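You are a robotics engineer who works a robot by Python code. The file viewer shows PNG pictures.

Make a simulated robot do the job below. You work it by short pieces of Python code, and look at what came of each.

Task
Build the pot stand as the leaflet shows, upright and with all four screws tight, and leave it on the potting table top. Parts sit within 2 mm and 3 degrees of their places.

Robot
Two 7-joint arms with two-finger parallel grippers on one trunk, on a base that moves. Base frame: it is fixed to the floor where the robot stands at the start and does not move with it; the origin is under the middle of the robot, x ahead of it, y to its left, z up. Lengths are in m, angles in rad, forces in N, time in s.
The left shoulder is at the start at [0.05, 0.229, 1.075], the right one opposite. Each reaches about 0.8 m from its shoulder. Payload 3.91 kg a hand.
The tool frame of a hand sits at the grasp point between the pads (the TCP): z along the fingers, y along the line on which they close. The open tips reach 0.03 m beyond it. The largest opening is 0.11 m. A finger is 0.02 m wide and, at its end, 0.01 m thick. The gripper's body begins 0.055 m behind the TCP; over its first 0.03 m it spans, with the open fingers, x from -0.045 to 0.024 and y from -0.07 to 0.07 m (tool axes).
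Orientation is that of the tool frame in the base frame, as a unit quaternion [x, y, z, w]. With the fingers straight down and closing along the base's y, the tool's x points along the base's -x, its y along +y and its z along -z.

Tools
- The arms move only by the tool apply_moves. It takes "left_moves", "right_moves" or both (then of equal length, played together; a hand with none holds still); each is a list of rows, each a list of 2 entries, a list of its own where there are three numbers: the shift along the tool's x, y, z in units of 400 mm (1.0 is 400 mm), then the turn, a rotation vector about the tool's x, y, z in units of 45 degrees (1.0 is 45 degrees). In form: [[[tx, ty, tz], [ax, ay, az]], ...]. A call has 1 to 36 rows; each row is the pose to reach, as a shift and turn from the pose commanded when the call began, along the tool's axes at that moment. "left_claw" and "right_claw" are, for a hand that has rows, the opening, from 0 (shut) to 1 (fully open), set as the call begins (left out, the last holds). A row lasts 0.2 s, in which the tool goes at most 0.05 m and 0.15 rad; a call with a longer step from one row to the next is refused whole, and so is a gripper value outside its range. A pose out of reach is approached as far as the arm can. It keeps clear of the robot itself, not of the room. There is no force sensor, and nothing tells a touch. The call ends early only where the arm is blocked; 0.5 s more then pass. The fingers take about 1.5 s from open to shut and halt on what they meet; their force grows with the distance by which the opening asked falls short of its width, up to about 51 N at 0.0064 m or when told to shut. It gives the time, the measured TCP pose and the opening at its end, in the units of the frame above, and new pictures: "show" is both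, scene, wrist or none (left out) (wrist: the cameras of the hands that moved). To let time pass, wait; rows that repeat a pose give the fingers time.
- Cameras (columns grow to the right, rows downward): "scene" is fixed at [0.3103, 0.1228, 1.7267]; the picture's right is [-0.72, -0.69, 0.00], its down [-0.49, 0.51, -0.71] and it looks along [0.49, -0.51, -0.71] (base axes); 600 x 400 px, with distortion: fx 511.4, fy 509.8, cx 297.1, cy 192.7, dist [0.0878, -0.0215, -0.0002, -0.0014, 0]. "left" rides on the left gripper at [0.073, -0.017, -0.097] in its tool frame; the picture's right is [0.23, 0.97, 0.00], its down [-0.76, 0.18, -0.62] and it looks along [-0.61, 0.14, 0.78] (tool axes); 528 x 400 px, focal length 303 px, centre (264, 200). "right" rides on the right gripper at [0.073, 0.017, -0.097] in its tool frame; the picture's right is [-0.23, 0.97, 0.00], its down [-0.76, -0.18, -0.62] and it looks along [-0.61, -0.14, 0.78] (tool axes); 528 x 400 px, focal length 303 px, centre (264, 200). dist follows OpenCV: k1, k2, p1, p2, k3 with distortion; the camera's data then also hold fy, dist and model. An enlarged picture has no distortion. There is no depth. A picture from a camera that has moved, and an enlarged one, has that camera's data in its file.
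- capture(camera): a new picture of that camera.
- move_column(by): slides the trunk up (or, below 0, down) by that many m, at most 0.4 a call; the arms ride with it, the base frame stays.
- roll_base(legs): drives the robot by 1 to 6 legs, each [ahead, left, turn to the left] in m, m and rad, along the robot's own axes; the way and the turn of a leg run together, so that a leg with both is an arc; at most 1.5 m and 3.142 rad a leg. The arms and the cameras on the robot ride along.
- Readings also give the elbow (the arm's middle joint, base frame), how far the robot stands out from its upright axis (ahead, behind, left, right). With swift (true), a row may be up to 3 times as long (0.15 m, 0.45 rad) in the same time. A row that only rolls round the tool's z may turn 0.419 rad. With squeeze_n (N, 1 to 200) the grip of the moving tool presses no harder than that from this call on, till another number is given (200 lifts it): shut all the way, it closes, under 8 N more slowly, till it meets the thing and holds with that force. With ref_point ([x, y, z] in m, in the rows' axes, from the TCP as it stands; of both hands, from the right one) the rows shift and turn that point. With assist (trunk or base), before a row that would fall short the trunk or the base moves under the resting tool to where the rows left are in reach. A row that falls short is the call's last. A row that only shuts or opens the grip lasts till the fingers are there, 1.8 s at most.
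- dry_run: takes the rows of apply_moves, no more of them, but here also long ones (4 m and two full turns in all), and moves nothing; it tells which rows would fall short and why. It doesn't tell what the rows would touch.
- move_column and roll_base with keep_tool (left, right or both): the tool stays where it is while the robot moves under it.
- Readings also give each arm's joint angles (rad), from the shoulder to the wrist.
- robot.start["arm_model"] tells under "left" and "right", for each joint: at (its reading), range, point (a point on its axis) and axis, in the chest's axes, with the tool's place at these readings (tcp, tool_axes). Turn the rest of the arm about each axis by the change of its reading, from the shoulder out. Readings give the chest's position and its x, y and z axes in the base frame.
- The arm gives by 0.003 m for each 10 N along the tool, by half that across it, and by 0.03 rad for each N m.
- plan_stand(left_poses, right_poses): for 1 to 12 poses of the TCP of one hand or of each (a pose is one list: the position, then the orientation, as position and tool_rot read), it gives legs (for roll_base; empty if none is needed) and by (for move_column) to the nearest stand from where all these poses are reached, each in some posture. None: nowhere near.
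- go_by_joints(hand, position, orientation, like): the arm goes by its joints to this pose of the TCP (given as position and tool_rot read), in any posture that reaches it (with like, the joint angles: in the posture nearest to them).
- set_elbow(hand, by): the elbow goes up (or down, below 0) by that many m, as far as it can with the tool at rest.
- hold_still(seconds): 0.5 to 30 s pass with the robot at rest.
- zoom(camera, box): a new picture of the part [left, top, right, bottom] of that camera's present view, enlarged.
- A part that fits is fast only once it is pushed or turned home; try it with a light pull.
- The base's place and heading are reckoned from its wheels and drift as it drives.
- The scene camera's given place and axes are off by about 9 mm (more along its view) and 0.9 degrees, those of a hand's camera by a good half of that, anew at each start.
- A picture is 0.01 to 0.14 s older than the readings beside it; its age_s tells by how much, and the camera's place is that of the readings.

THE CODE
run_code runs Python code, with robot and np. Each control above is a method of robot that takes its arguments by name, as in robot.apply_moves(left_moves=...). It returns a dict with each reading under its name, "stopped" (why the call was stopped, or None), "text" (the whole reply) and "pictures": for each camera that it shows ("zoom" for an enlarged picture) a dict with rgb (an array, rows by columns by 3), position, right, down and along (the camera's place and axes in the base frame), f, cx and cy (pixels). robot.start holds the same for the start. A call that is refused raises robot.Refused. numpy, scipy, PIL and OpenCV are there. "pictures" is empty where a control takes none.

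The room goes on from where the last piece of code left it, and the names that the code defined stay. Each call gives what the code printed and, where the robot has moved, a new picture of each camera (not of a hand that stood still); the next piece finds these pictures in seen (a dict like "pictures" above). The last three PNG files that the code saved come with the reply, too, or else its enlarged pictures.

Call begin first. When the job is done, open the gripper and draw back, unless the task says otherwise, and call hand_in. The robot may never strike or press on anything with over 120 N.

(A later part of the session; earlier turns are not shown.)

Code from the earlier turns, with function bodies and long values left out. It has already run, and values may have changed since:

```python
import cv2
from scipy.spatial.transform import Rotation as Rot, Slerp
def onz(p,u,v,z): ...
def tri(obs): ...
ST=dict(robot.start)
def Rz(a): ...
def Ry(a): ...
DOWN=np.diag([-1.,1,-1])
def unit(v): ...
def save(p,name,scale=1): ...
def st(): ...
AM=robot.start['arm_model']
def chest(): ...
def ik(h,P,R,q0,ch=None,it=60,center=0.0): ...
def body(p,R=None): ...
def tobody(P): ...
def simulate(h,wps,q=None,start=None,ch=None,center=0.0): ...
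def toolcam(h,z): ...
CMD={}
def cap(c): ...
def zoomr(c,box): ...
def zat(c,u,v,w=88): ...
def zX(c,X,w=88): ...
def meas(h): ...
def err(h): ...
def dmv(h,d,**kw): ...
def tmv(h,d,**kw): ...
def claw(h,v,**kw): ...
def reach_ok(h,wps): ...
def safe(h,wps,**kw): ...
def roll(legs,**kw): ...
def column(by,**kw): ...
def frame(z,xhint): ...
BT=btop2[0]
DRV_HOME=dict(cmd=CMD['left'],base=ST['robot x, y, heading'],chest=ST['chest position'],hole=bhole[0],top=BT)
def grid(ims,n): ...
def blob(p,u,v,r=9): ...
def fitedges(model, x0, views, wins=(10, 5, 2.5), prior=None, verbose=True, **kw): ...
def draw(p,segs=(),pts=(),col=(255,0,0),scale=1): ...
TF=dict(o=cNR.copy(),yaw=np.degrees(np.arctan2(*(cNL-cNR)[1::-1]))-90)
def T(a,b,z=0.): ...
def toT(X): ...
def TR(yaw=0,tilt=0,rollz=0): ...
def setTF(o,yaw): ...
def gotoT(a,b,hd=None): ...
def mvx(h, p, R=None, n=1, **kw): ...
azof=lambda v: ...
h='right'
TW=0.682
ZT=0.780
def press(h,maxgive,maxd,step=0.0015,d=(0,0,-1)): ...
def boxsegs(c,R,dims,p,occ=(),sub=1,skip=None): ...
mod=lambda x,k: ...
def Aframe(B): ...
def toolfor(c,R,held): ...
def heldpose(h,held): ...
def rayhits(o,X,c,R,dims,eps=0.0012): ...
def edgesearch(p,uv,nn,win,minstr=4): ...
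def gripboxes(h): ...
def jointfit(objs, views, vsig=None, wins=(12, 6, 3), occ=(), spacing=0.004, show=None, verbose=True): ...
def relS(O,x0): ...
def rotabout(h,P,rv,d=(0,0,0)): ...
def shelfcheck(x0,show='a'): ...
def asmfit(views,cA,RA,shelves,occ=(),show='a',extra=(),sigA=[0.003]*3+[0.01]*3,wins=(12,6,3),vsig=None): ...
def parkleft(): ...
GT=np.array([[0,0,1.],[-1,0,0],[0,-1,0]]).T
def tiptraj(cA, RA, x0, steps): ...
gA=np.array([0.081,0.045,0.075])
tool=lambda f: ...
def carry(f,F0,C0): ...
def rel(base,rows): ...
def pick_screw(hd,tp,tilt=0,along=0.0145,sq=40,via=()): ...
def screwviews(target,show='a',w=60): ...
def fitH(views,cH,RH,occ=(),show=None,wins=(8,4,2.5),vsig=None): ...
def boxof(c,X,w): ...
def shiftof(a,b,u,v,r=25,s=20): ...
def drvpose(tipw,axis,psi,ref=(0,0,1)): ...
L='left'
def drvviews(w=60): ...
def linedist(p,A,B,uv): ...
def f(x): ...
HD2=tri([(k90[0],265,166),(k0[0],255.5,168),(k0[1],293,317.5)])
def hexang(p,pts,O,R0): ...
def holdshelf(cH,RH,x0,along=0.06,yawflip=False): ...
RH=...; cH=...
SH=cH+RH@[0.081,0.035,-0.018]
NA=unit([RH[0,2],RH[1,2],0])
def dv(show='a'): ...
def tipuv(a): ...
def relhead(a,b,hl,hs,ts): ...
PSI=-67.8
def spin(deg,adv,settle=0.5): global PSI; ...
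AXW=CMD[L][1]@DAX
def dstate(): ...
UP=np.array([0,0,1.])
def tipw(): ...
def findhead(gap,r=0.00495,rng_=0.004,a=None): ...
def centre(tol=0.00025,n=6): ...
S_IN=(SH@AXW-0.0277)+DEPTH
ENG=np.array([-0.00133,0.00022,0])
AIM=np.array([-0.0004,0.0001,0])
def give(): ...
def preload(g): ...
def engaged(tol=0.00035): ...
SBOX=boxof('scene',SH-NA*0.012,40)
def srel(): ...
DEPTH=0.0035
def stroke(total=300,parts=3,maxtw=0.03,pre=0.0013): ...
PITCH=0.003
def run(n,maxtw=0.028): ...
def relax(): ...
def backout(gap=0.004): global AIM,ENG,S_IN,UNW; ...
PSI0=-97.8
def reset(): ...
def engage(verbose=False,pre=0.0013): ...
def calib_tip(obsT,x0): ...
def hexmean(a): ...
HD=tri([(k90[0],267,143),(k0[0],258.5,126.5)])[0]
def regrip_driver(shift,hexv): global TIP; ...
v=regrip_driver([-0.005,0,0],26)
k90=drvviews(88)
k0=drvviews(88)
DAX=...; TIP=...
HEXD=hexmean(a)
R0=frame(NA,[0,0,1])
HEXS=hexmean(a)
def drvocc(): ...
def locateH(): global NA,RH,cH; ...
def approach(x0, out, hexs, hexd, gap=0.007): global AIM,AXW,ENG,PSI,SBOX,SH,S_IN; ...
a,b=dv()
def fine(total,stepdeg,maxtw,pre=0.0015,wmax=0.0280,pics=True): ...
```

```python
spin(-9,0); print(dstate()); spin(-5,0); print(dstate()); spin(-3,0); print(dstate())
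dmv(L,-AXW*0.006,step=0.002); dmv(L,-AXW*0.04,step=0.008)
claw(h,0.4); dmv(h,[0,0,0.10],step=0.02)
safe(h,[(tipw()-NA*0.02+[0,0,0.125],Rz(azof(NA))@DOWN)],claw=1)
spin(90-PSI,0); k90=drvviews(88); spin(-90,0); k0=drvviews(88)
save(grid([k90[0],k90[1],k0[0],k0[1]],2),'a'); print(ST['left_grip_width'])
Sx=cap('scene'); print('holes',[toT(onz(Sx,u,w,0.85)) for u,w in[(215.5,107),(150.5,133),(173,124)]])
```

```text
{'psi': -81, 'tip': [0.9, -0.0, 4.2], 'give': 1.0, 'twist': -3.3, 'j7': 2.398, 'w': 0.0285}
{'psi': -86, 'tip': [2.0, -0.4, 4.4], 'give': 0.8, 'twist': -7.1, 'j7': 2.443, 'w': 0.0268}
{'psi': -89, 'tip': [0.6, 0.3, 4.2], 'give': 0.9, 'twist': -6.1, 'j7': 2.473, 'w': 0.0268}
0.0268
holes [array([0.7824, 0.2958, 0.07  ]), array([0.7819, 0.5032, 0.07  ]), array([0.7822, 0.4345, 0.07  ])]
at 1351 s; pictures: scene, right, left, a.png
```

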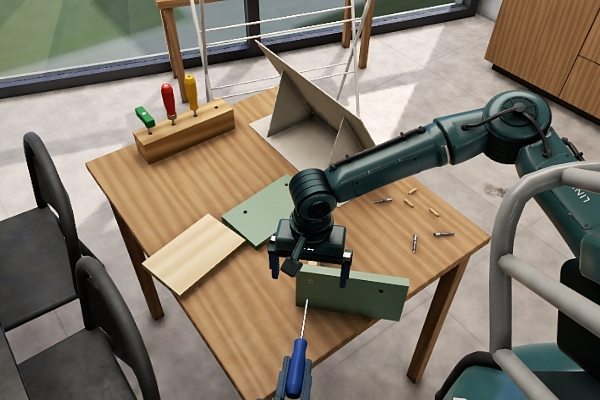

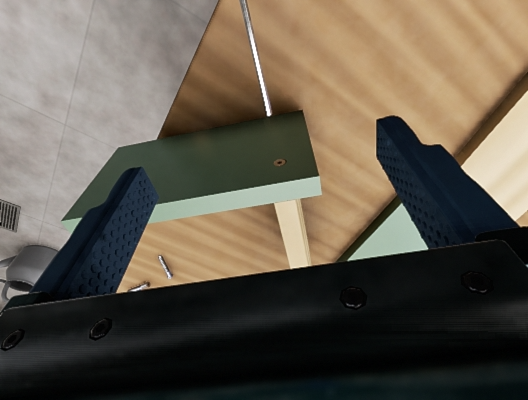

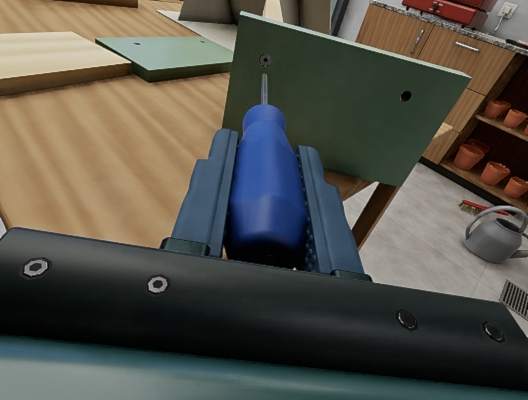

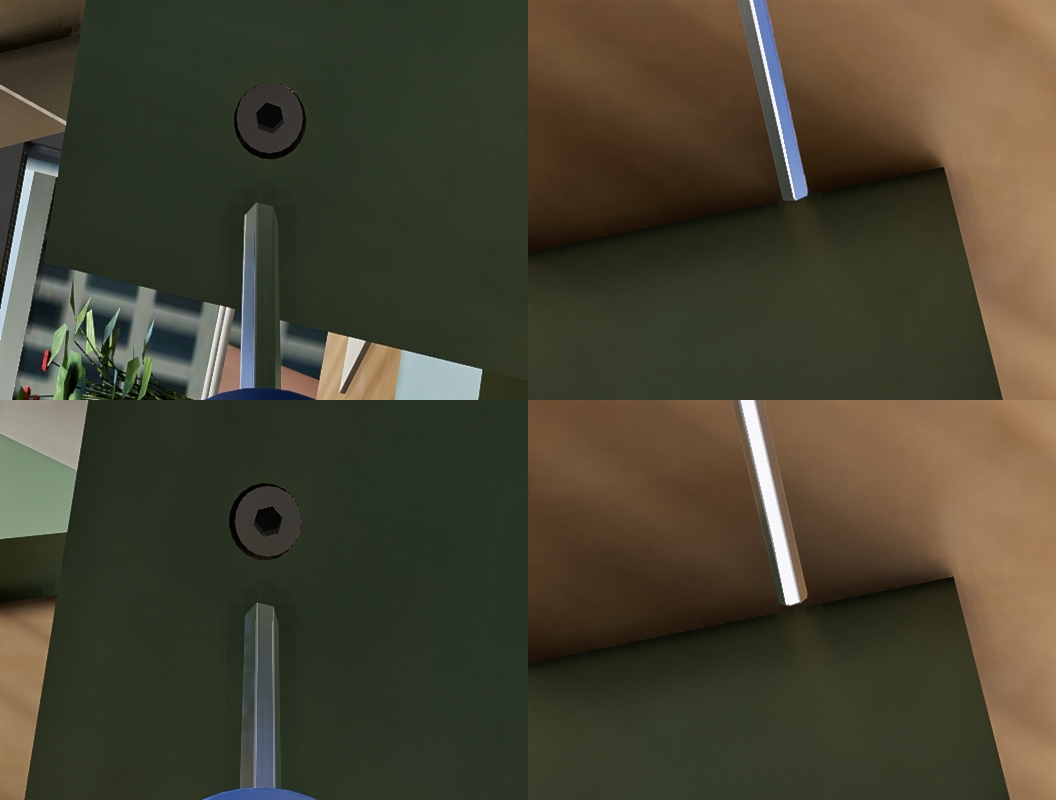

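```python
TIP,DAX=calib_tip([(k90,(262,218.5),(260.5,385),(267,197),(224,0)),(k0,(262,218.5),(260.5,385),(266,201),(222,0))],[0,0,0.15,0,0,0,0,0])
R0=frame(NA,[0,0,1]); a=hexang(k0[0],[(270,105),(282,116),(278,132),(263,136),(252,125),(255,109)],SH,R0); a-=a.mean(0); HEXS1=hexmean(a); print('socket',HEXS1)
safe(h,[(T(0.05,0.35,0.30),TR(0,0))])
spin(170,0)
safe(L,[(CMD[L][0]+[0,0,0.12],None),(T(0.0,0.72,0.33),TR(-25,45)),body([0.38,0.27,1.15],Ry(-15)@DOWN)])
column(0.065); gotoT(-0.42,0.2); st()
```

```text
[  0.5424  -0.0945 153.7148  -1.3769   0.6293   0.2716  -0.1838   0.4294] [-0.2 -0.3  0.1  0.9  0.4 -0.3 -0.2 -0.3  0.1 -0.5 -1.   1.   1.2 -0.7  0.4 -0.5]
socket 0.22741666276309336
Traceback (most recent call last):
  File "code133", line 6, in <module>
    safe(L,[(CMD[L][0]+[0,0,0.12],None),(T(0.0,0.72,0.33),TR(-25,45)),body([0.38,0.27,1.15],Ry(-15)@DOWN)])
    ~~~~^^^^^^^^^^^^^^^^^^^^^^^^^^^^^^^^^^^^^^^^^^^^^^^^^^^^^^^^^^^^^^^^^^^^^^^^^^^^^^^^^^^^^^^^^^^^^^^^^^^
  File "code29", line 62, in safe
    if not ok: raise RuntimeError(t)
               ^^^^^^^^^^^^^^^^^^^^^
RuntimeError: left hand would fall short: row 2, 3 (row 2: joint 4 at its end (1 is at the shoulder); short by 0.094 m and 0.506 rad; another posture of the arm reaches the last pose; with assist the robot looks for a place from which the rows are in reach)
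at 1359 s; pictures: scene, right, left
```

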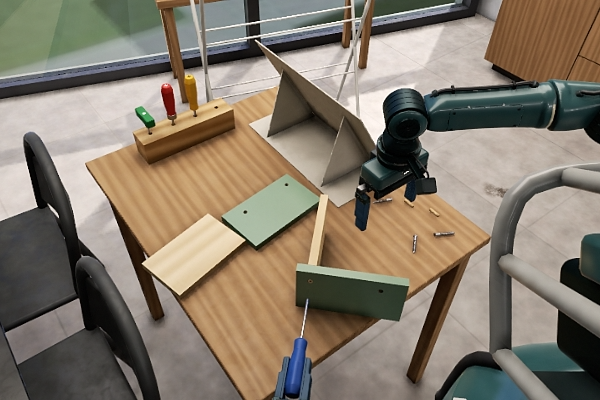

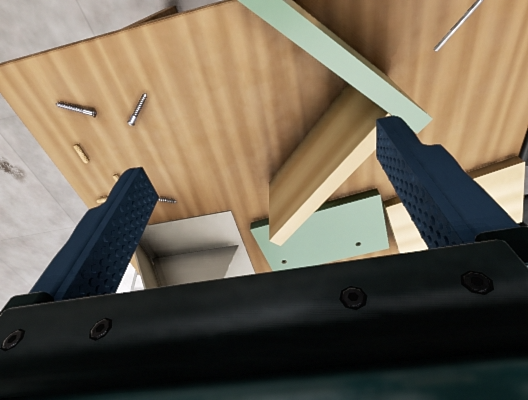

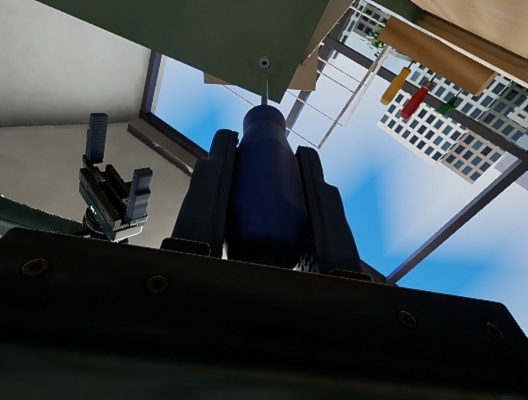

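```python
import inspect
names=['holdshelf','locateH','approach','engage','stroke','reset','run','preload','srel','tipw','axisline','presspose','lowtip','ik']
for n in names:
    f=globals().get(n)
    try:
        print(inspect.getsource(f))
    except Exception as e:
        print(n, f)
st(); print(TF); print(toT(meas(L)[0]),toT(meas(h)[0]))
print(np.array(AM['left']['range']))
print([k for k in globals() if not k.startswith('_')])
```

```text
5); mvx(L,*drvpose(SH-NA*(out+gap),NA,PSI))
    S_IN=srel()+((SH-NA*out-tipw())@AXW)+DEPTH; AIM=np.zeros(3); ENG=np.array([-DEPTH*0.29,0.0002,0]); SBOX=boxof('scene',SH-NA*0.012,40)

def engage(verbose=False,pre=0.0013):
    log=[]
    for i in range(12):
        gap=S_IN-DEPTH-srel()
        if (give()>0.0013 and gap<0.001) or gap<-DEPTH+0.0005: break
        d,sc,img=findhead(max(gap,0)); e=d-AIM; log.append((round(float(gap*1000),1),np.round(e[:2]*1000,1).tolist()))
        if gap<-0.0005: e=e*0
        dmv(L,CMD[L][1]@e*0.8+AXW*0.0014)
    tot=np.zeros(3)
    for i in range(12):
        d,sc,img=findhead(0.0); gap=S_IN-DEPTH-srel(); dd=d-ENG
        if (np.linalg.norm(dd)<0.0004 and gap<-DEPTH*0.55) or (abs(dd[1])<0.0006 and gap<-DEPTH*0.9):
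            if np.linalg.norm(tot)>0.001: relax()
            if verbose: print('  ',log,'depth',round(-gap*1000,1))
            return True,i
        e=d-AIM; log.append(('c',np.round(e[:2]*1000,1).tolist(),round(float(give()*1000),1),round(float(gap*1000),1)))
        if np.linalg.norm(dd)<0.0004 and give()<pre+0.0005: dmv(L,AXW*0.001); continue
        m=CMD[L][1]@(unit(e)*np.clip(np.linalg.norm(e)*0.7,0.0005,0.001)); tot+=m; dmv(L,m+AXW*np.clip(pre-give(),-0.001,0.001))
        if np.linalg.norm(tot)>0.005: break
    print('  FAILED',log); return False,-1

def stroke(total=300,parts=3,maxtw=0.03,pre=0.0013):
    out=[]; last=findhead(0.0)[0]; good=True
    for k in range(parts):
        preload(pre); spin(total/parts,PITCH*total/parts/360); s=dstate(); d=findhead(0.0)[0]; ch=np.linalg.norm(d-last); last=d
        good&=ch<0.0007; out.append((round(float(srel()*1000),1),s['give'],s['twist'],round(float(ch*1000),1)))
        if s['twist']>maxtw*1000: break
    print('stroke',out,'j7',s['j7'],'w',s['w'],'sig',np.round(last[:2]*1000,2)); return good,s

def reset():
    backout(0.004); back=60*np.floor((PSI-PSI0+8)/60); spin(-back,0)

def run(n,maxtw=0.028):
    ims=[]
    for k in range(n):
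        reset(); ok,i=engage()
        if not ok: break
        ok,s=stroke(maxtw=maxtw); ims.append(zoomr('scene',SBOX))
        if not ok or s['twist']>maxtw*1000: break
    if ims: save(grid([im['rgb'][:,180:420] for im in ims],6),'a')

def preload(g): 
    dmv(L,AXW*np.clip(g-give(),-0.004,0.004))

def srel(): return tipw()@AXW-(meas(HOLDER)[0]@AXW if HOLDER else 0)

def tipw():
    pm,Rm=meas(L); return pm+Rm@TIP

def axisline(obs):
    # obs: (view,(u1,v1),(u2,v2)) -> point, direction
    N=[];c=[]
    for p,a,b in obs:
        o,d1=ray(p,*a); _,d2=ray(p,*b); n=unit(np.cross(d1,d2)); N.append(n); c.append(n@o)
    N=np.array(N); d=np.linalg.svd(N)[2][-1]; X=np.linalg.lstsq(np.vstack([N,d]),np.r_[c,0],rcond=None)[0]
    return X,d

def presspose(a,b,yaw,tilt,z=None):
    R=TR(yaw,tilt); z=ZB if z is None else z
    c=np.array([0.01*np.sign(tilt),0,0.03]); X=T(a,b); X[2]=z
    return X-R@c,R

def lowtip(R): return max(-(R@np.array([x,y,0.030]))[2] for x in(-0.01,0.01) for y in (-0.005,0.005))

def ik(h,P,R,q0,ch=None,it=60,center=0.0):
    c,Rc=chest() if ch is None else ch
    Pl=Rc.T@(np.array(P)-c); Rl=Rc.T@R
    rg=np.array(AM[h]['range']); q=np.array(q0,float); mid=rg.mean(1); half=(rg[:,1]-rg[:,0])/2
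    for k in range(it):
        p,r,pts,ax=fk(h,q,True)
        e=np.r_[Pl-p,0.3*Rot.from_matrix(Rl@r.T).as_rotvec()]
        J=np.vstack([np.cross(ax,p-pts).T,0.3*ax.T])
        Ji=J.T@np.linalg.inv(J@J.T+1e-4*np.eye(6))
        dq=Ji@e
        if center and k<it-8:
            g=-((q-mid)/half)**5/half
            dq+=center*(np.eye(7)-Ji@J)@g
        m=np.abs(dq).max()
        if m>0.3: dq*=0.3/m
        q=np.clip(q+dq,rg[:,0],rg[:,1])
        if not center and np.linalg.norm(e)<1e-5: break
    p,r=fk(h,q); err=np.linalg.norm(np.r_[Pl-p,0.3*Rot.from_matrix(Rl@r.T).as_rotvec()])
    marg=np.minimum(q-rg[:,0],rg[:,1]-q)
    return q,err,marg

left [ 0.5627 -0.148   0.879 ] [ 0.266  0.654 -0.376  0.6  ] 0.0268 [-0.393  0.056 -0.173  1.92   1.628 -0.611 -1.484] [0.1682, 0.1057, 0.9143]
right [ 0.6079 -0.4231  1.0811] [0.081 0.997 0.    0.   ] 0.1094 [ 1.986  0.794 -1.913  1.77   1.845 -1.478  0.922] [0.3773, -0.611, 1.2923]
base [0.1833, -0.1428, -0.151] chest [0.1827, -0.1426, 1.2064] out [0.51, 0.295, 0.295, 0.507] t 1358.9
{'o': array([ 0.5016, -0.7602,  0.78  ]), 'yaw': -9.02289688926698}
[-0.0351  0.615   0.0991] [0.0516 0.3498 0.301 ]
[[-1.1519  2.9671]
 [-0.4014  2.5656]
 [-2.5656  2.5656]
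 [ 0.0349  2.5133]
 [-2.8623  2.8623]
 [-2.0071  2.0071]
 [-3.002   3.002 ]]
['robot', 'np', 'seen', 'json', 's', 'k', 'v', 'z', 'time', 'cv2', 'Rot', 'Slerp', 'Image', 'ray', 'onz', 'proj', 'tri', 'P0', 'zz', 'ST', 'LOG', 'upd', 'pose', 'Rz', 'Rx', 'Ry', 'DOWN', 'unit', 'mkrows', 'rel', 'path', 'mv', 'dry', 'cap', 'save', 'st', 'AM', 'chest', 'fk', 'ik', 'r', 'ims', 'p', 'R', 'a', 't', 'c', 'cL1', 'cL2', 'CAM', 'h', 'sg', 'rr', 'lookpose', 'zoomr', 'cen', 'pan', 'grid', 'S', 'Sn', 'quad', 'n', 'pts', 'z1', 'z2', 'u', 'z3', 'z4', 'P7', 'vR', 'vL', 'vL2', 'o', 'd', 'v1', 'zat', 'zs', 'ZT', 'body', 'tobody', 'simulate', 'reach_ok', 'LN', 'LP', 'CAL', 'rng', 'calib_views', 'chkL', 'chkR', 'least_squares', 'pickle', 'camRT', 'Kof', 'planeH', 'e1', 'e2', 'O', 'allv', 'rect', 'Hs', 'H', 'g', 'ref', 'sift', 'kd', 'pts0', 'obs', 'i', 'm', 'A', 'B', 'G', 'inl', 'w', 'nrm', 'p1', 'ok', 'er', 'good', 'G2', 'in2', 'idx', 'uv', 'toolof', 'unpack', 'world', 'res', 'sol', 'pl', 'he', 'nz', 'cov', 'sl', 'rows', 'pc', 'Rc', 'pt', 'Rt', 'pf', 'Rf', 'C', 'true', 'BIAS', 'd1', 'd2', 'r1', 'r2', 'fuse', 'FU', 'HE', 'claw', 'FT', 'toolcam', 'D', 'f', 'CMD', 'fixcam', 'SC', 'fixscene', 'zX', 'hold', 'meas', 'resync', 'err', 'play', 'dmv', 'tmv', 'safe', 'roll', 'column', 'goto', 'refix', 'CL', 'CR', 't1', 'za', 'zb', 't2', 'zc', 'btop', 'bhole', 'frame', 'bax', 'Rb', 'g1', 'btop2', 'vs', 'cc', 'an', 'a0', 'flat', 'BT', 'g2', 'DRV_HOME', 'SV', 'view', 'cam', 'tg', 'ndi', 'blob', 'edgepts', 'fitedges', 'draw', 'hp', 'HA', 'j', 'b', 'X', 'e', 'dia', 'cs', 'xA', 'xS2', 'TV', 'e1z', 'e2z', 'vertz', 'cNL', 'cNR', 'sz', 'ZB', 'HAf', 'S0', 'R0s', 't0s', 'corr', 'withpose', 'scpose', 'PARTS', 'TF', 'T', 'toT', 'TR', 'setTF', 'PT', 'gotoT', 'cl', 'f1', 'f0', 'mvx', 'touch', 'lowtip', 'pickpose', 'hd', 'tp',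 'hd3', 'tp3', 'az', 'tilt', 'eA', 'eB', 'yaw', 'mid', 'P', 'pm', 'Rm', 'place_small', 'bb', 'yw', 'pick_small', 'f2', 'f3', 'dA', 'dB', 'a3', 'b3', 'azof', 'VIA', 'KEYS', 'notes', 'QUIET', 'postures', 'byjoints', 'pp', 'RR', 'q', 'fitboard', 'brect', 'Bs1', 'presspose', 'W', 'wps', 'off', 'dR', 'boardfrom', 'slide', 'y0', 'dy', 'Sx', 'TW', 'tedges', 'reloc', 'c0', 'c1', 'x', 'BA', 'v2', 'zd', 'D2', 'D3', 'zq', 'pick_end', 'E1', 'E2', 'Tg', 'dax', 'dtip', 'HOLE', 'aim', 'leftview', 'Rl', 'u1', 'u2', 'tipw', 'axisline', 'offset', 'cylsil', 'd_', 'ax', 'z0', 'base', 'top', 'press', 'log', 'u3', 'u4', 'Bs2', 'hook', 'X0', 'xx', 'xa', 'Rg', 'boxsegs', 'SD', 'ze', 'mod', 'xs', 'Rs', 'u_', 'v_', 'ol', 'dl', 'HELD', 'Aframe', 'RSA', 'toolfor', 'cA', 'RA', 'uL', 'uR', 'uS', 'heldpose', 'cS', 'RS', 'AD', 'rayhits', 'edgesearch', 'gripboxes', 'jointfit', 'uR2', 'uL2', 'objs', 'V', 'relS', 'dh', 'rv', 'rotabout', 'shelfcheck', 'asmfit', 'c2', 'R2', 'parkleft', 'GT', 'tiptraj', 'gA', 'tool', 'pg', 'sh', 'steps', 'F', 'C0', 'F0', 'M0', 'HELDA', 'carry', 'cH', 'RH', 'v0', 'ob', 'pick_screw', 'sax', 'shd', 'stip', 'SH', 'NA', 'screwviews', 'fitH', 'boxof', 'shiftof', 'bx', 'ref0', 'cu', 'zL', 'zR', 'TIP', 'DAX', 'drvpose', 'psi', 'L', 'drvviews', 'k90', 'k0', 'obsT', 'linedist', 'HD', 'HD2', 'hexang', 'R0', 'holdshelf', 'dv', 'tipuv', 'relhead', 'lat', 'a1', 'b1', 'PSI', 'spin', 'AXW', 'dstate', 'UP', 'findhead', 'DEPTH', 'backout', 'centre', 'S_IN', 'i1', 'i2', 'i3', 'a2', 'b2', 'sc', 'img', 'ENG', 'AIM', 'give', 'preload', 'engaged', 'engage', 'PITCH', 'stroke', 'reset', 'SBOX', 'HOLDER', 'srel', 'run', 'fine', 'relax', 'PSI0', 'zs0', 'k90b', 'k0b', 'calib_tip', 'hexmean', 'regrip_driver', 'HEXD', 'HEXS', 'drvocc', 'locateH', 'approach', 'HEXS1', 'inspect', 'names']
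at 1359 s; pictures: none, as the robot has not moved
```

```python
print(DRV_HOME, BT, GT, gA, HEXD, HEXS, HEXS1, TIP, DAX, DEPTH, PSI, PSI0, SH, toT(SH), NA)
print(cH,RH)
```

```text
{'cmd': (array([ 1.2833, -0.5872,  0.9404]), array([[-0.4706,  0.8823,  0.0051],
       [ 0.8818,  0.4701,  0.0377],
       [ 0.0309,  0.0222, -0.9993]])), 'base': [0.7817, -1.0895, -0.163], 'chest': [0.7799, -1.0881, 1.2777], 'hole': array([ 1.2838, -0.584 ,  0.8496]), 'top': array([ 1.2831, -0.5885,  0.9754])} [ 1.2831 -0.5885  0.9754] [[ 0. -1.  0.]
 [ 0.  0. -1.]
 [ 1.  0.  0.]] [0.081 0.045 0.075] 28.36717898200352 -13.409889693953518 0.22741666276309336 [ 0.0005 -0.0001  0.1537] [-0.0014  0.0006  1.    ] 0.0035 170.0 -97.8 [ 0.6778 -0.3052  0.88  ] [0.1027 0.477  0.1   ] [ 0.5868 -0.8098  0.    ]
[ 0.6228 -0.3673  0.845 ] [[ 0.8098 -0.0005  0.5868]
 [ 0.5868 -0.0002 -0.8098]
 [ 0.0005  1.      0.0001]]
at 1359 s; pictures: none, as the robot has not moved
```

```python
print(toT(cH), toT(tipw()))
safe(L,[(CMD[L][0]-NA*0.01+[0,0,0.06],None)],step=0.02)
p0,R0=CMD[L]
cands={
'a':[(p0+[0,0,0.1],R0),(T(0.03,0.80,0.27),TR(-50,70,-90)),(T(0.05,0.84,0.36),TR(-30,30,0)),body([0.38,0.30,1.2],Ry(-15)@DOWN)],
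'b':[drvpose(tipw()+[0,0,0.05],NA,85),drvpose(tipw()+[0,0,0.1],NA,0),(T(0.05,0.80,0.36),TR(-30,45,180)),body([0.38,0.30,1.2],Ry(-15)@DOWN@Rz(180))],
}
print(np.round(Rz(-TF['yaw'])@R0,2)); print(np.round(Rz(-TF['yaw'])@TR(-45,90,0),2))
for k,w in cands.items():
    print(k,reach_ok(L,w),simulate(L,w))
```

```text
[0.0581 0.407  0.065 ] [0.0732 0.506  0.099 ]
[[-0.12  0.7   0.71]
 [-0.12  0.69 -0.71]
 [-0.98 -0.18  0.  ]]
[[-0.    0.71  0.71]
 [ 0.    0.71 -0.71]
 [-1.    0.   -0.  ]]
a (True, 'every row is in reach') (array([ 1.4855,  1.1324, -0.8068,  2.0949,  1.6701, -2.0071,  0.9315]), np.float64(0.008153904932630882), np.float64(0.0))
b (False, 'left hand would fall short: row 3, 4 (row 3: joint 6, 7 at its end (1 is at the shoulder); short by 0.025 m and 0.105 rad; another posture of the arm reaches the last pose; with assist the robot looks for a place from which the rows are in reach)') (array([ 1.3225,  0.7029, -0.3686,  2.3156,  1.2069, -2.0071,  3.002 ]), np.float64(0.4370997947477187), np.float64(0.0))
at 1361 s; pictures: scene, left
```

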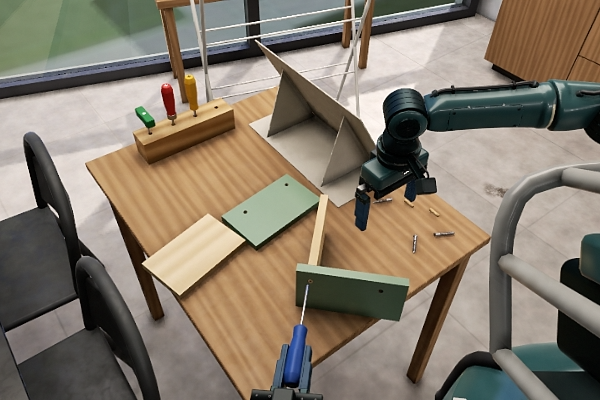

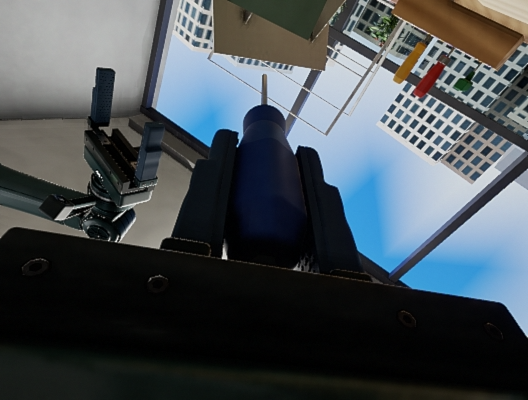

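```python
roll([[-0.15,0,0]]); column(0.07)
p0,R0=CMD[L]; print(toT(p0),tobody(p0))
B=lambda p,yaw,tilt:body(p,Rz(yaw)@Ry(-tilt)@DOWN)
cands={
'a':[(p0+[0,0,0.06],R0),B([0.45,0.22,1.08],-40,60),B([0.42,0.30,1.15],-20,35),B([0.38,0.30,1.2],0,15)],
'b':[B([0.42,0.2,1.0],-45,80),B([0.45,0.30,1.1],-30,50),B([0.42,0.33,1.17],-20,30),B([0.38,0.30,1.2],0,20)],
}
for k,w in cands.items():
    print(k,reach_ok(L,w),simulate(L,w))
st()
```

```text
[-0.1885  0.6226  0.2298] [0.3747 0.0618 1.0098]
a (True, 'every row is in reach') (array([ 1.0108,  1.1048, -0.4941,  2.2317,  1.4798, -2.0071,  0.9162]), np.float64(0.0029663190911372824), np.float64(0.0))
b (True, 'every row is in reach') (array([ 0.9005,  1.0867, -0.3671,  2.2919,  1.4007, -2.0071,  0.9009]), np.float64(0.0011529381266855657), np.float64(0.0))
left [ 0.4124 -0.1161  1.0101] [ 0.265  0.654 -0.376  0.6  ] 0.0268 [-0.408  0.122 -0.194  2.138  1.386 -0.576 -1.136] [0.0231, 0.1486, 0.9864]
right [ 0.4627 -0.399   1.1532] [0.081 0.997 0.    0.   ] 0.1094 [ 1.986  0.794 -1.913  1.77   1.845 -1.478  0.92 ] [0.233, -0.5931, 1.3633]
base [0.0334, -0.1197, -0.153] chest [0.0384, -0.119, 1.2771] out [0.51, 0.295, 0.316, 0.507] t 1364.6
at 1365 s; pictures: scene, right, left
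```

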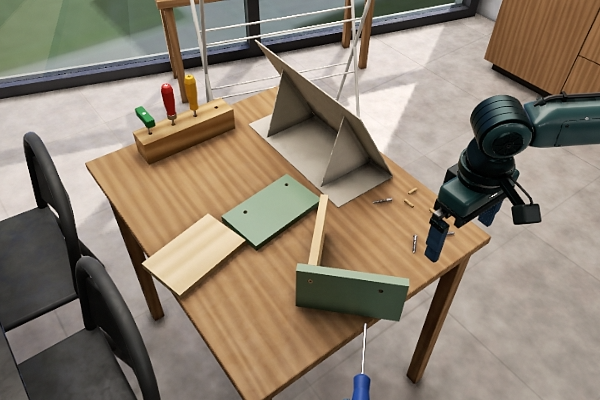

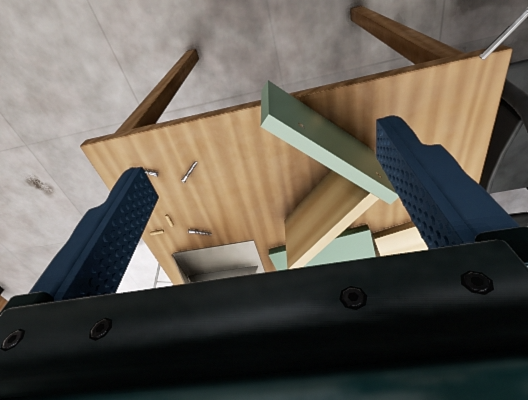

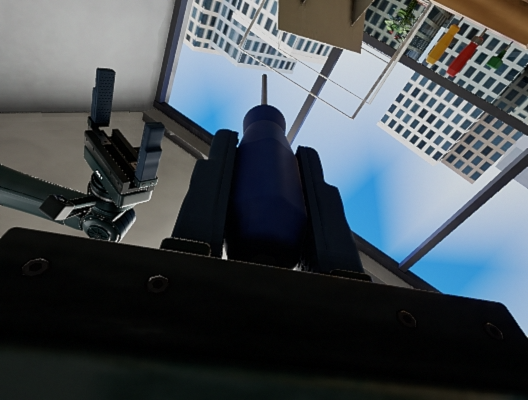

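```python
safe(L,cands['a'][:3]+[B([0.40,0.30,1.22],0,25)])
safe(h,[B([0.36,-0.30,1.15],0,0)])
st()
gotoT(-0.46,0.25); gotoT(-0.365,0.10); print(toT([*ST['robot x, y, heading'][:2],0]))
r=gotoT(-0.365,-0.37); print(toT([*ST['robot x, y, heading'][:2],0]),ST['robot x, y, heading'])
```

```text
left [0.4753 0.1153 1.2224] [ 0.075  0.973 -0.018  0.216] 0.0268 [ 0.965  1.049 -0.38   2.248  1.333 -1.998  0.859] [0.3, 0.3398, 1.2035]
right [ 0.3427 -0.4718  1.1486] [ 0.075  0.997 -0.002  0.   ] 0.1094 [ 2.089  1.267 -1.93   2.171  1.768 -1.602  0.878] [0.1042, -0.6562, 1.3264]
base [0.0334, -0.1197, -0.153] chest [0.0373, -0.1187, 1.2782] out [0.42, 0.295, 0.568, 0.585] t 1371.7
[-0.3656  0.1023 -0.78  ]
[-0.3621 -0.3756 -0.78  ] [0.0851, -1.0743, -0.146]
at 1383 s; pictures: scene, right, left
```

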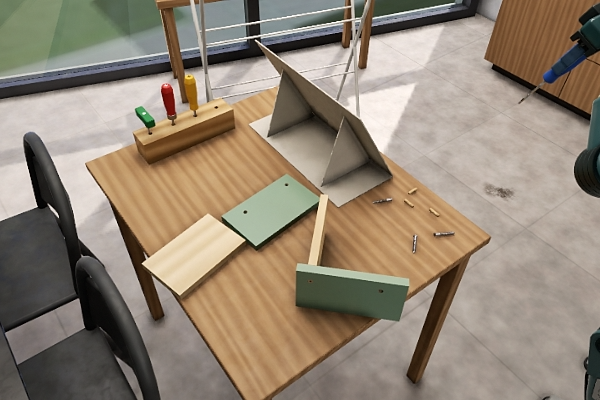

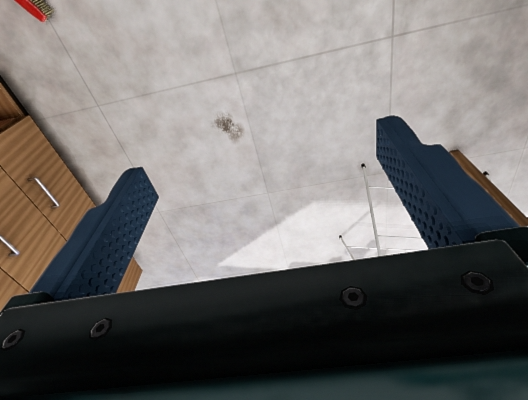

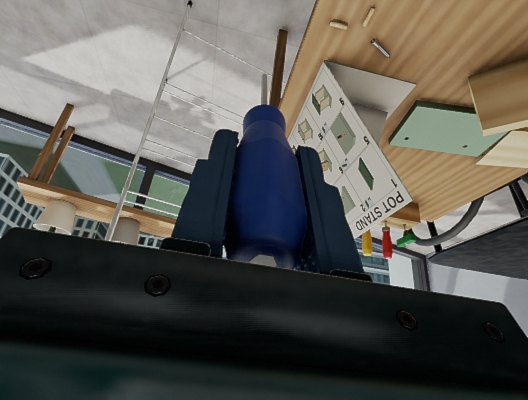

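```python
gotoT(-0.05,-0.37)
safe(h,[B([0.2,-0.4,0.9],0,0),B([0.05,-0.38,0.68],0,0)],claw=0.3)
for w in ([B([0.36,0.45,1.26],-30,15),B([0.31,0.54,1.27],-60,0)],[B([0.36,0.45,1.26],-30,15),B([0.31,0.54,1.27],-76,0)]):
    print(reach_ok(L,w),simulate(L,w))
st(); print(HD,HD2)
```

```text
(True, 'every row is in reach') (array([ 0.5661,  1.7484, -0.1202,  1.6307,  1.7649, -2.0071, -1.0058]), np.float64(0.000204116070895614), np.float64(0.0))
(True, 'every row is in reach') (array([ 0.566 ,  1.7486, -0.1202,  1.6306,  1.765 , -2.0071, -1.2852]), np.float64(0.020205889644611785), np.float64(0.0))
left [ 0.831  -0.8838  1.2208] [ 0.073  0.974 -0.018  0.215] 0.0268 [ 0.979  1.051 -0.387  2.244  1.34  -2.002  0.86 ] [0.6561, -0.6618, 1.1996]
right [ 0.3847 -1.5019  0.681 ] [ 0.074  0.997 -0.002  0.   ] 0.0326 [ 0.372  1.15  -2.054  1.703 -0.147 -0.532  1.89 ] [0.4106, -1.6331, 1.1395]
base [0.3943, -1.1177, -0.149] chest [0.3946, -1.1207, 1.2747] out [0.42, 0.295, 0.568, 0.572] t 1389.9
[ 0.6796 -0.3056  0.8803] (array([ 0.6855, -0.2862,  0.8782]), [0.00015333074032670377, 0.0002713482443828937, 0.00016165712275916915])
at 1390 s; pictures: scene, right, left
```

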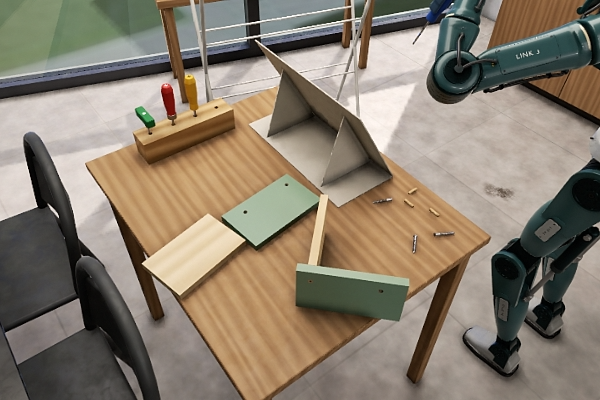

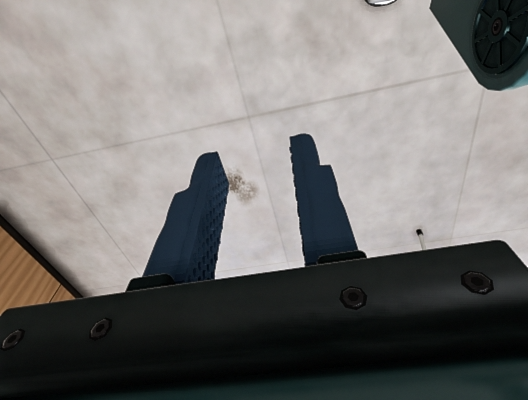

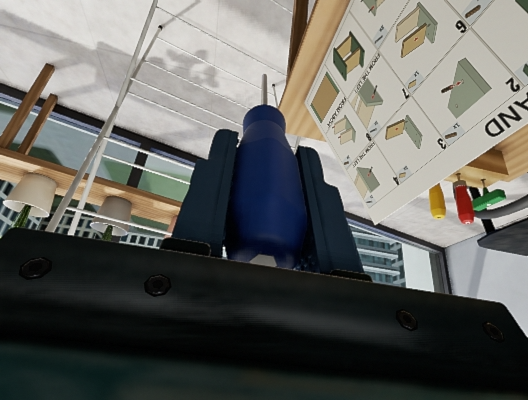

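```python
a=zoomr(L,[300,0,528,172]); b=zoomr(L,[400,150,528,247])
c=zoomr(L,[300,60,420,150])
save(grid([a['rgb'][::-1,::-1],b['rgb'][::-1,::-1],c['rgb'][::-1,::-1]],2),'a',1.3)
```

```text
at 1390 s; pictures: a.png
```

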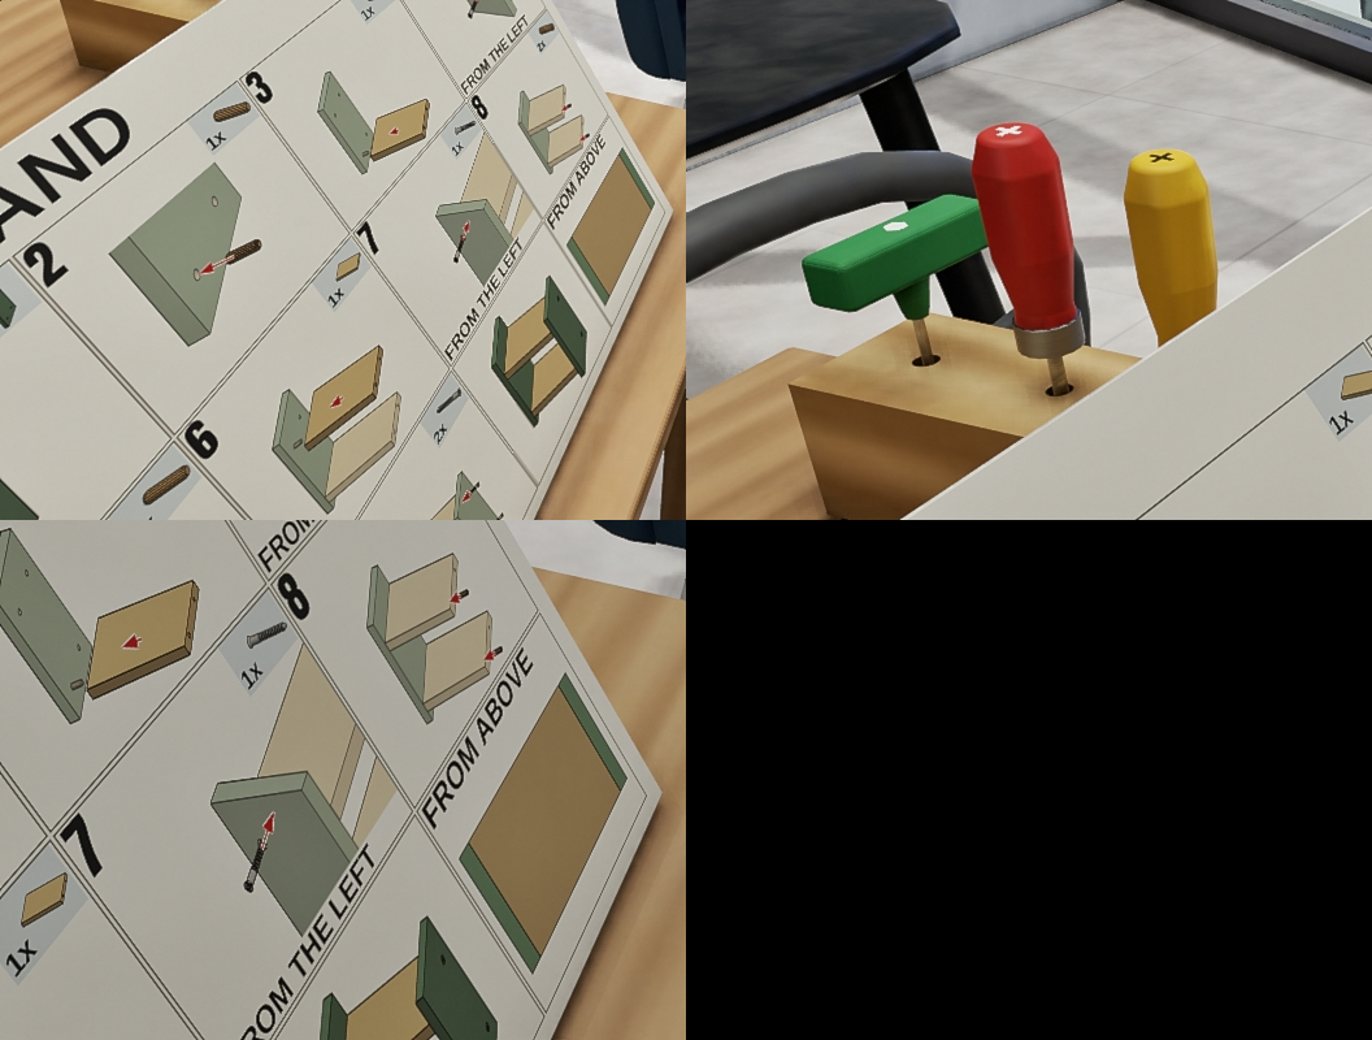

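```python
safe(L,[B([0.36,0.45,1.26],-30,15),B([0.31,0.54,1.27],-60,0)])
gotoT(0.15,-0.33); st(); print(toT(ST['left_elbow']))
r=gotoT(0.33,-0.29); print(r.get('stopped'),toT([*ST['robot x, y, heading'][:2],0]),toT(ST['left_elbow']),toT(tipw()))
```

```text
left [ 0.9853 -0.621   1.2689] [ 0.562  0.827  0.002 -0.002] 0.0268 [ 0.529  1.843 -0.187  1.646  1.841 -1.899 -1.025] [0.7043, -0.5922, 1.3559]
right [ 0.5916 -1.4933  0.6805] [ 0.074  0.997 -0.002 -0.001] 0.0326 [ 0.368  1.141 -2.053  1.691 -0.148 -0.529  1.894] [0.6171, -1.6249, 1.1381]
base [0.5998, -1.1083, -0.149] chest [0.5993, -1.1116, 1.2783] out [0.37, 0.295, 0.622, 0.57] t 1395.4
[0.1738 0.1977 0.5759]
None [ 0.3303 -0.2955 -0.78  ] [0.3543 0.2355 0.5739] [0.636  0.2537 0.3359]
at 1398 s; pictures: scene, right, left
```

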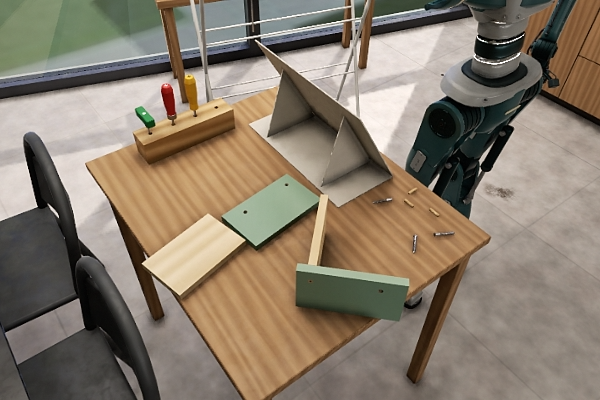

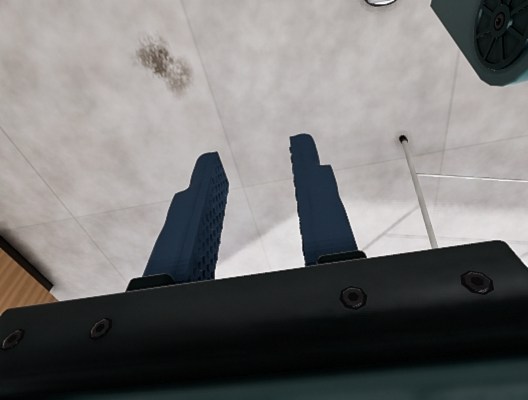

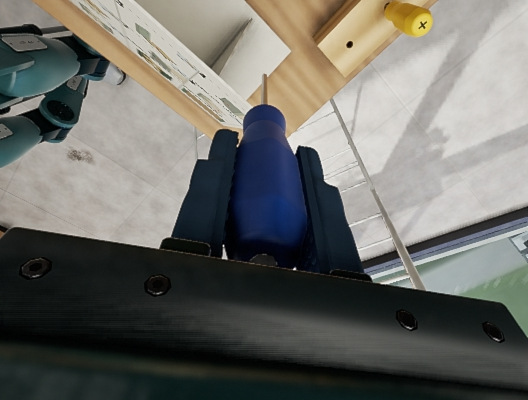

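```python
v=zat(L,349,44,88); save(v,'a')
u=blob(v,264,200,40); print(u)
BH=onz(v,u[0],u[1],0.8496); print('blue hole',BH,toT(BH))
def chT(a,b,z):
    c,C=chest(); X=T(a,b); return np.array([X[0],X[1],z]),C
for a,b in((0.374,-0.288),(0.42,-0.26),(0.46,-0.24),(0.46,-0.215)):
    for z in(1.27,1.2,1.14):
        o=[]
        for p,R in((T(0.782,0.296,0.16),TR(-76)),(T(0.782,0.296,0.27),TR(-76)),(T(0.782,0.503,0.105),TR(-90)),(T(0.782,0.503,0.24),TR(-90))):
            q,e,m=ik(L,p,R,ST['left_joint angles'],ch=chT(a,b,z),center=0.1); o.append((round(e*1000,1),round(float(q[3]),2),round(float(m.min()),2)))
        print(a,b,z,o)
```

```text
(np.float64(267.78803871851335), np.float64(203.59887854917812), np.float64(1500.1124260355032))
blue hole [ 1.2961 -0.5596  0.8496] [0.7532 0.3227 0.0696]
0.374 -0.288 1.27 [(np.float64(0.0), 1.21, 0.62), (np.float64(0.0), 1.32, 0.34), (np.float64(98.4), 0.33, 0.3), (np.float64(67.4), 0.33, 0.3)]
0.374 -0.288 1.2 [(np.float64(0.0), 1.3, 0.45), (np.float64(0.0), 1.32, 0.15), (np.float64(72.7), 0.08, 0.04), (np.float64(199.6), 0.03, 0.0)]
0.374 -0.288 1.14 [(np.float64(0.0), 1.33, 0.28), (np.float64(0.0), 1.27, 0.49), (np.float64(68.0), 0.33, 0.3), (np.float64(109.0), 0.34, 0.21)]
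0.42 -0.26 1.27 [(np.float64(0.0), 1.5, 0.79), (np.float64(0.0), 1.6, 0.54), (np.float64(47.9), 0.33, 0.3), (np.float64(14.8), 0.33, 0.3)]
0.42 -0.26 1.2 [(np.float64(0.0), 1.58, 0.64), (np.float64(0.0), 1.59, 0.32), (np.float64(26.5), 0.33, 0.3), (np.float64(14.8), 0.03, 0.0)]
0.42 -0.26 1.14 [(np.float64(0.0), 1.6, 0.48), (np.float64(0.0), 1.55, 0.45), (np.float64(15.4), 0.35, 0.31), (np.float64(80.7), 0.05, 0.0)]
0.46 -0.24 1.27 [(np.float64(0.0), 1.69, 0.82), (np.float64(0.0), 1.79, 0.68), (np.float64(2.3), 0.13, 0.1), (np.float64(0.0), 0.72, 0.49)]
0.46 -0.24 1.2 [(np.float64(0.0), 1.77, 0.74), (np.float64(0.0), 1.79, 0.51), (np.float64(0.0), 0.59, 0.55), (np.float64(0.0), 0.75, 0.28)]
0.46 -0.24 1.14 [(np.float64(0.0), 1.8, 0.63), (np.float64(0.0), 1.74, 0.4), (np.float64(0.0), 0.71, 0.51), (np.float64(0.0), 0.7, 0.11)]
0.46 -0.215 1.27 [(np.float64(0.0), 1.77, 0.74), (np.float64(0.0), 1.87, 0.64), (np.float64(0.0), 0.62, 0.58), (np.float64(0.0), 0.93, 0.55)]
0.46 -0.215 1.2 [(np.float64(0.0), 1.85, 0.66), (np.float64(0.0), 1.87, 0.51), (np.float64(0.0), 0.83, 0.71), (np.float64(0.0), 0.95, 0.34)]
0.46 -0.215 1.14 [(np.float64(0.0), 1.88, 0.63), (np.float64(0.0), 1.82, 0.39), (np.float64(0.0), 0.92, 0.57), (np.float64(0.0), 0.92, 0.12)]
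at 1398 s; pictures: a.png
```

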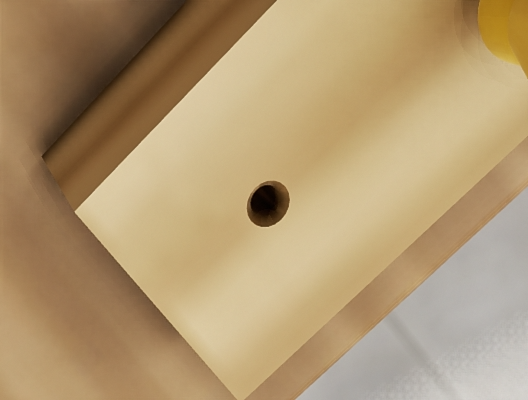

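```python
vl=cap(L); vs_=cap('scene')
segs=[(T(0,0),T(0.9,0)),(T(0,TW),T(0.9,TW)),(T(0,0),T(0,TW))]
pts=[T(0.782,b,0.07) for b in(0.296,0.365,0.4345,0.503)]
print([np.round(toT(onz(vs_,u,w,ZT)),3) for u,w in((85,165),(276,87),(490,238))])
print([np.round(toT(onz(vs_,u,w,0.8496)),3) for u,w in((217,106),(150,133))])
zs=zoomr('scene',[120,60,250,170])
save(grid([draw(vl,[(T(0.3,0),T(0.9,0))],pts,scale=1.5),draw(zs,segs,pts,scale=1.5)],2),'a')
```

```text
[array([ 0.848,  0.682, -0.   ]), array([0.853, 0.03 , 0.   ]), array([-0.004,  0.005,  0.   ])]
[array([0.785, 0.289, 0.07 ]), array([0.783, 0.504, 0.07 ])]
at 1398 s; pictures: a.png
```

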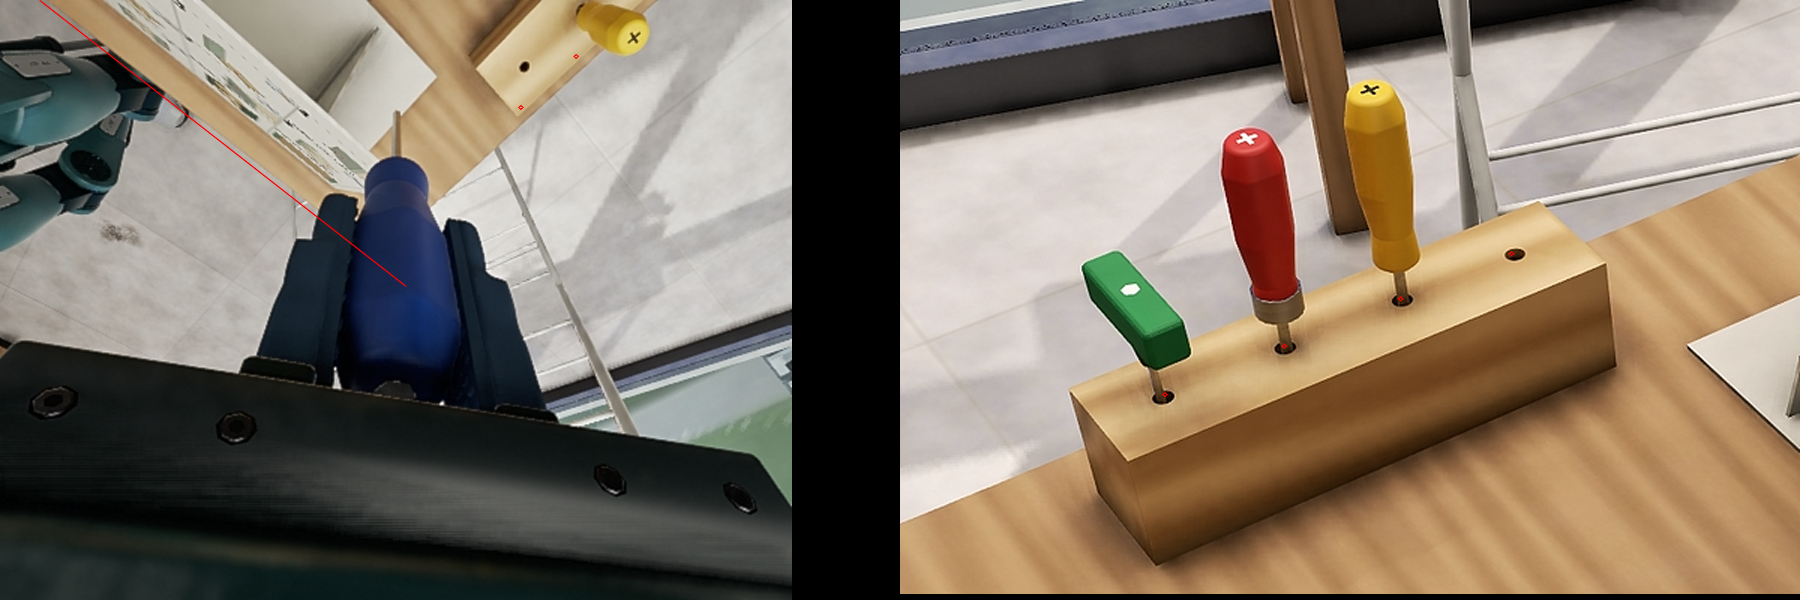

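```python
TF_OLD=dict(TF); 
TL=0.85
def tedges2(x):
    o=np.array([x[0],x[1],ZT]); R=Rz(np.degrees(x[2])); P=lambda a,b:o+R@[a,b,0]
    return [(P(0.40,0),P(0.55,0)),(P(0.55,0),P(0.72,0)),(P(TL,0.11),P(TL,0.22))]
o=T(-0.029,0.027)
x=fitedges(lambda x,k:tedges2(x),[o[0],o[1],np.radians(TF['yaw'])],[vl],wins=(10,5,2.5))
print(x,np.degrees(x[2]))
setTF([x[0],x[1],ZT],float(np.degrees(x[2])))
print(toT(BH),toT([*ST['robot x, y, heading'][:2],0]),np.degrees(ST['robot x, y, heading'][2])-TF['yaw'])
pts=[T(0.783,b,0.07) for b in(0.2945,0.3645,0.4345,0.5045)]
save(draw(vl,[(T(0.3,0),T(0.85,0)),(T(0.85,0),T(0.85,0.4))],pts,scale=2),'a')
```

```text
fit n 72 med 0.11 inl 1.0
[ 0.4814 -0.7552 -0.1477] -8.461404696616706
[0.7771 0.3133 0.0696] [ 0.3482 -0.3007 -0.78  ] 0.038925108193604174
at 1398 s; pictures: a.png
```

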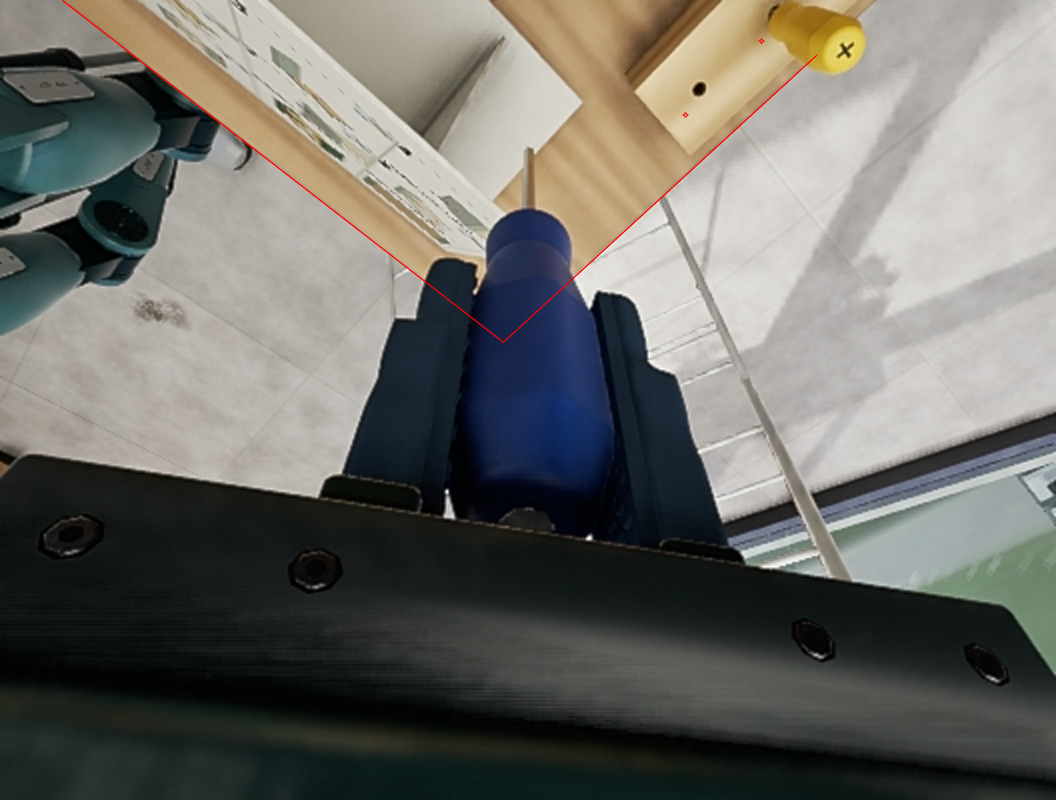

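```python
X,e=tri([(vl,27,42),(vs_,417,160)]); print('thigh plate',toT(X),tobody(X),e)
a=zoomr('scene',[380,30,560,210]); b=zoomr(L,[0,0,200,150]); save(grid([a,b],2),'a',1.3)
print(ST['stands out'])
```

```text
thigh plate [ 0.3608 -0.1156 -0.0553] [0.0127 0.1851 0.7247] [0.009474740648239065, 0.009474740648238708]
[0.37, 0.295, 0.622, 0.57]
at 1398 s; pictures: a.png
```

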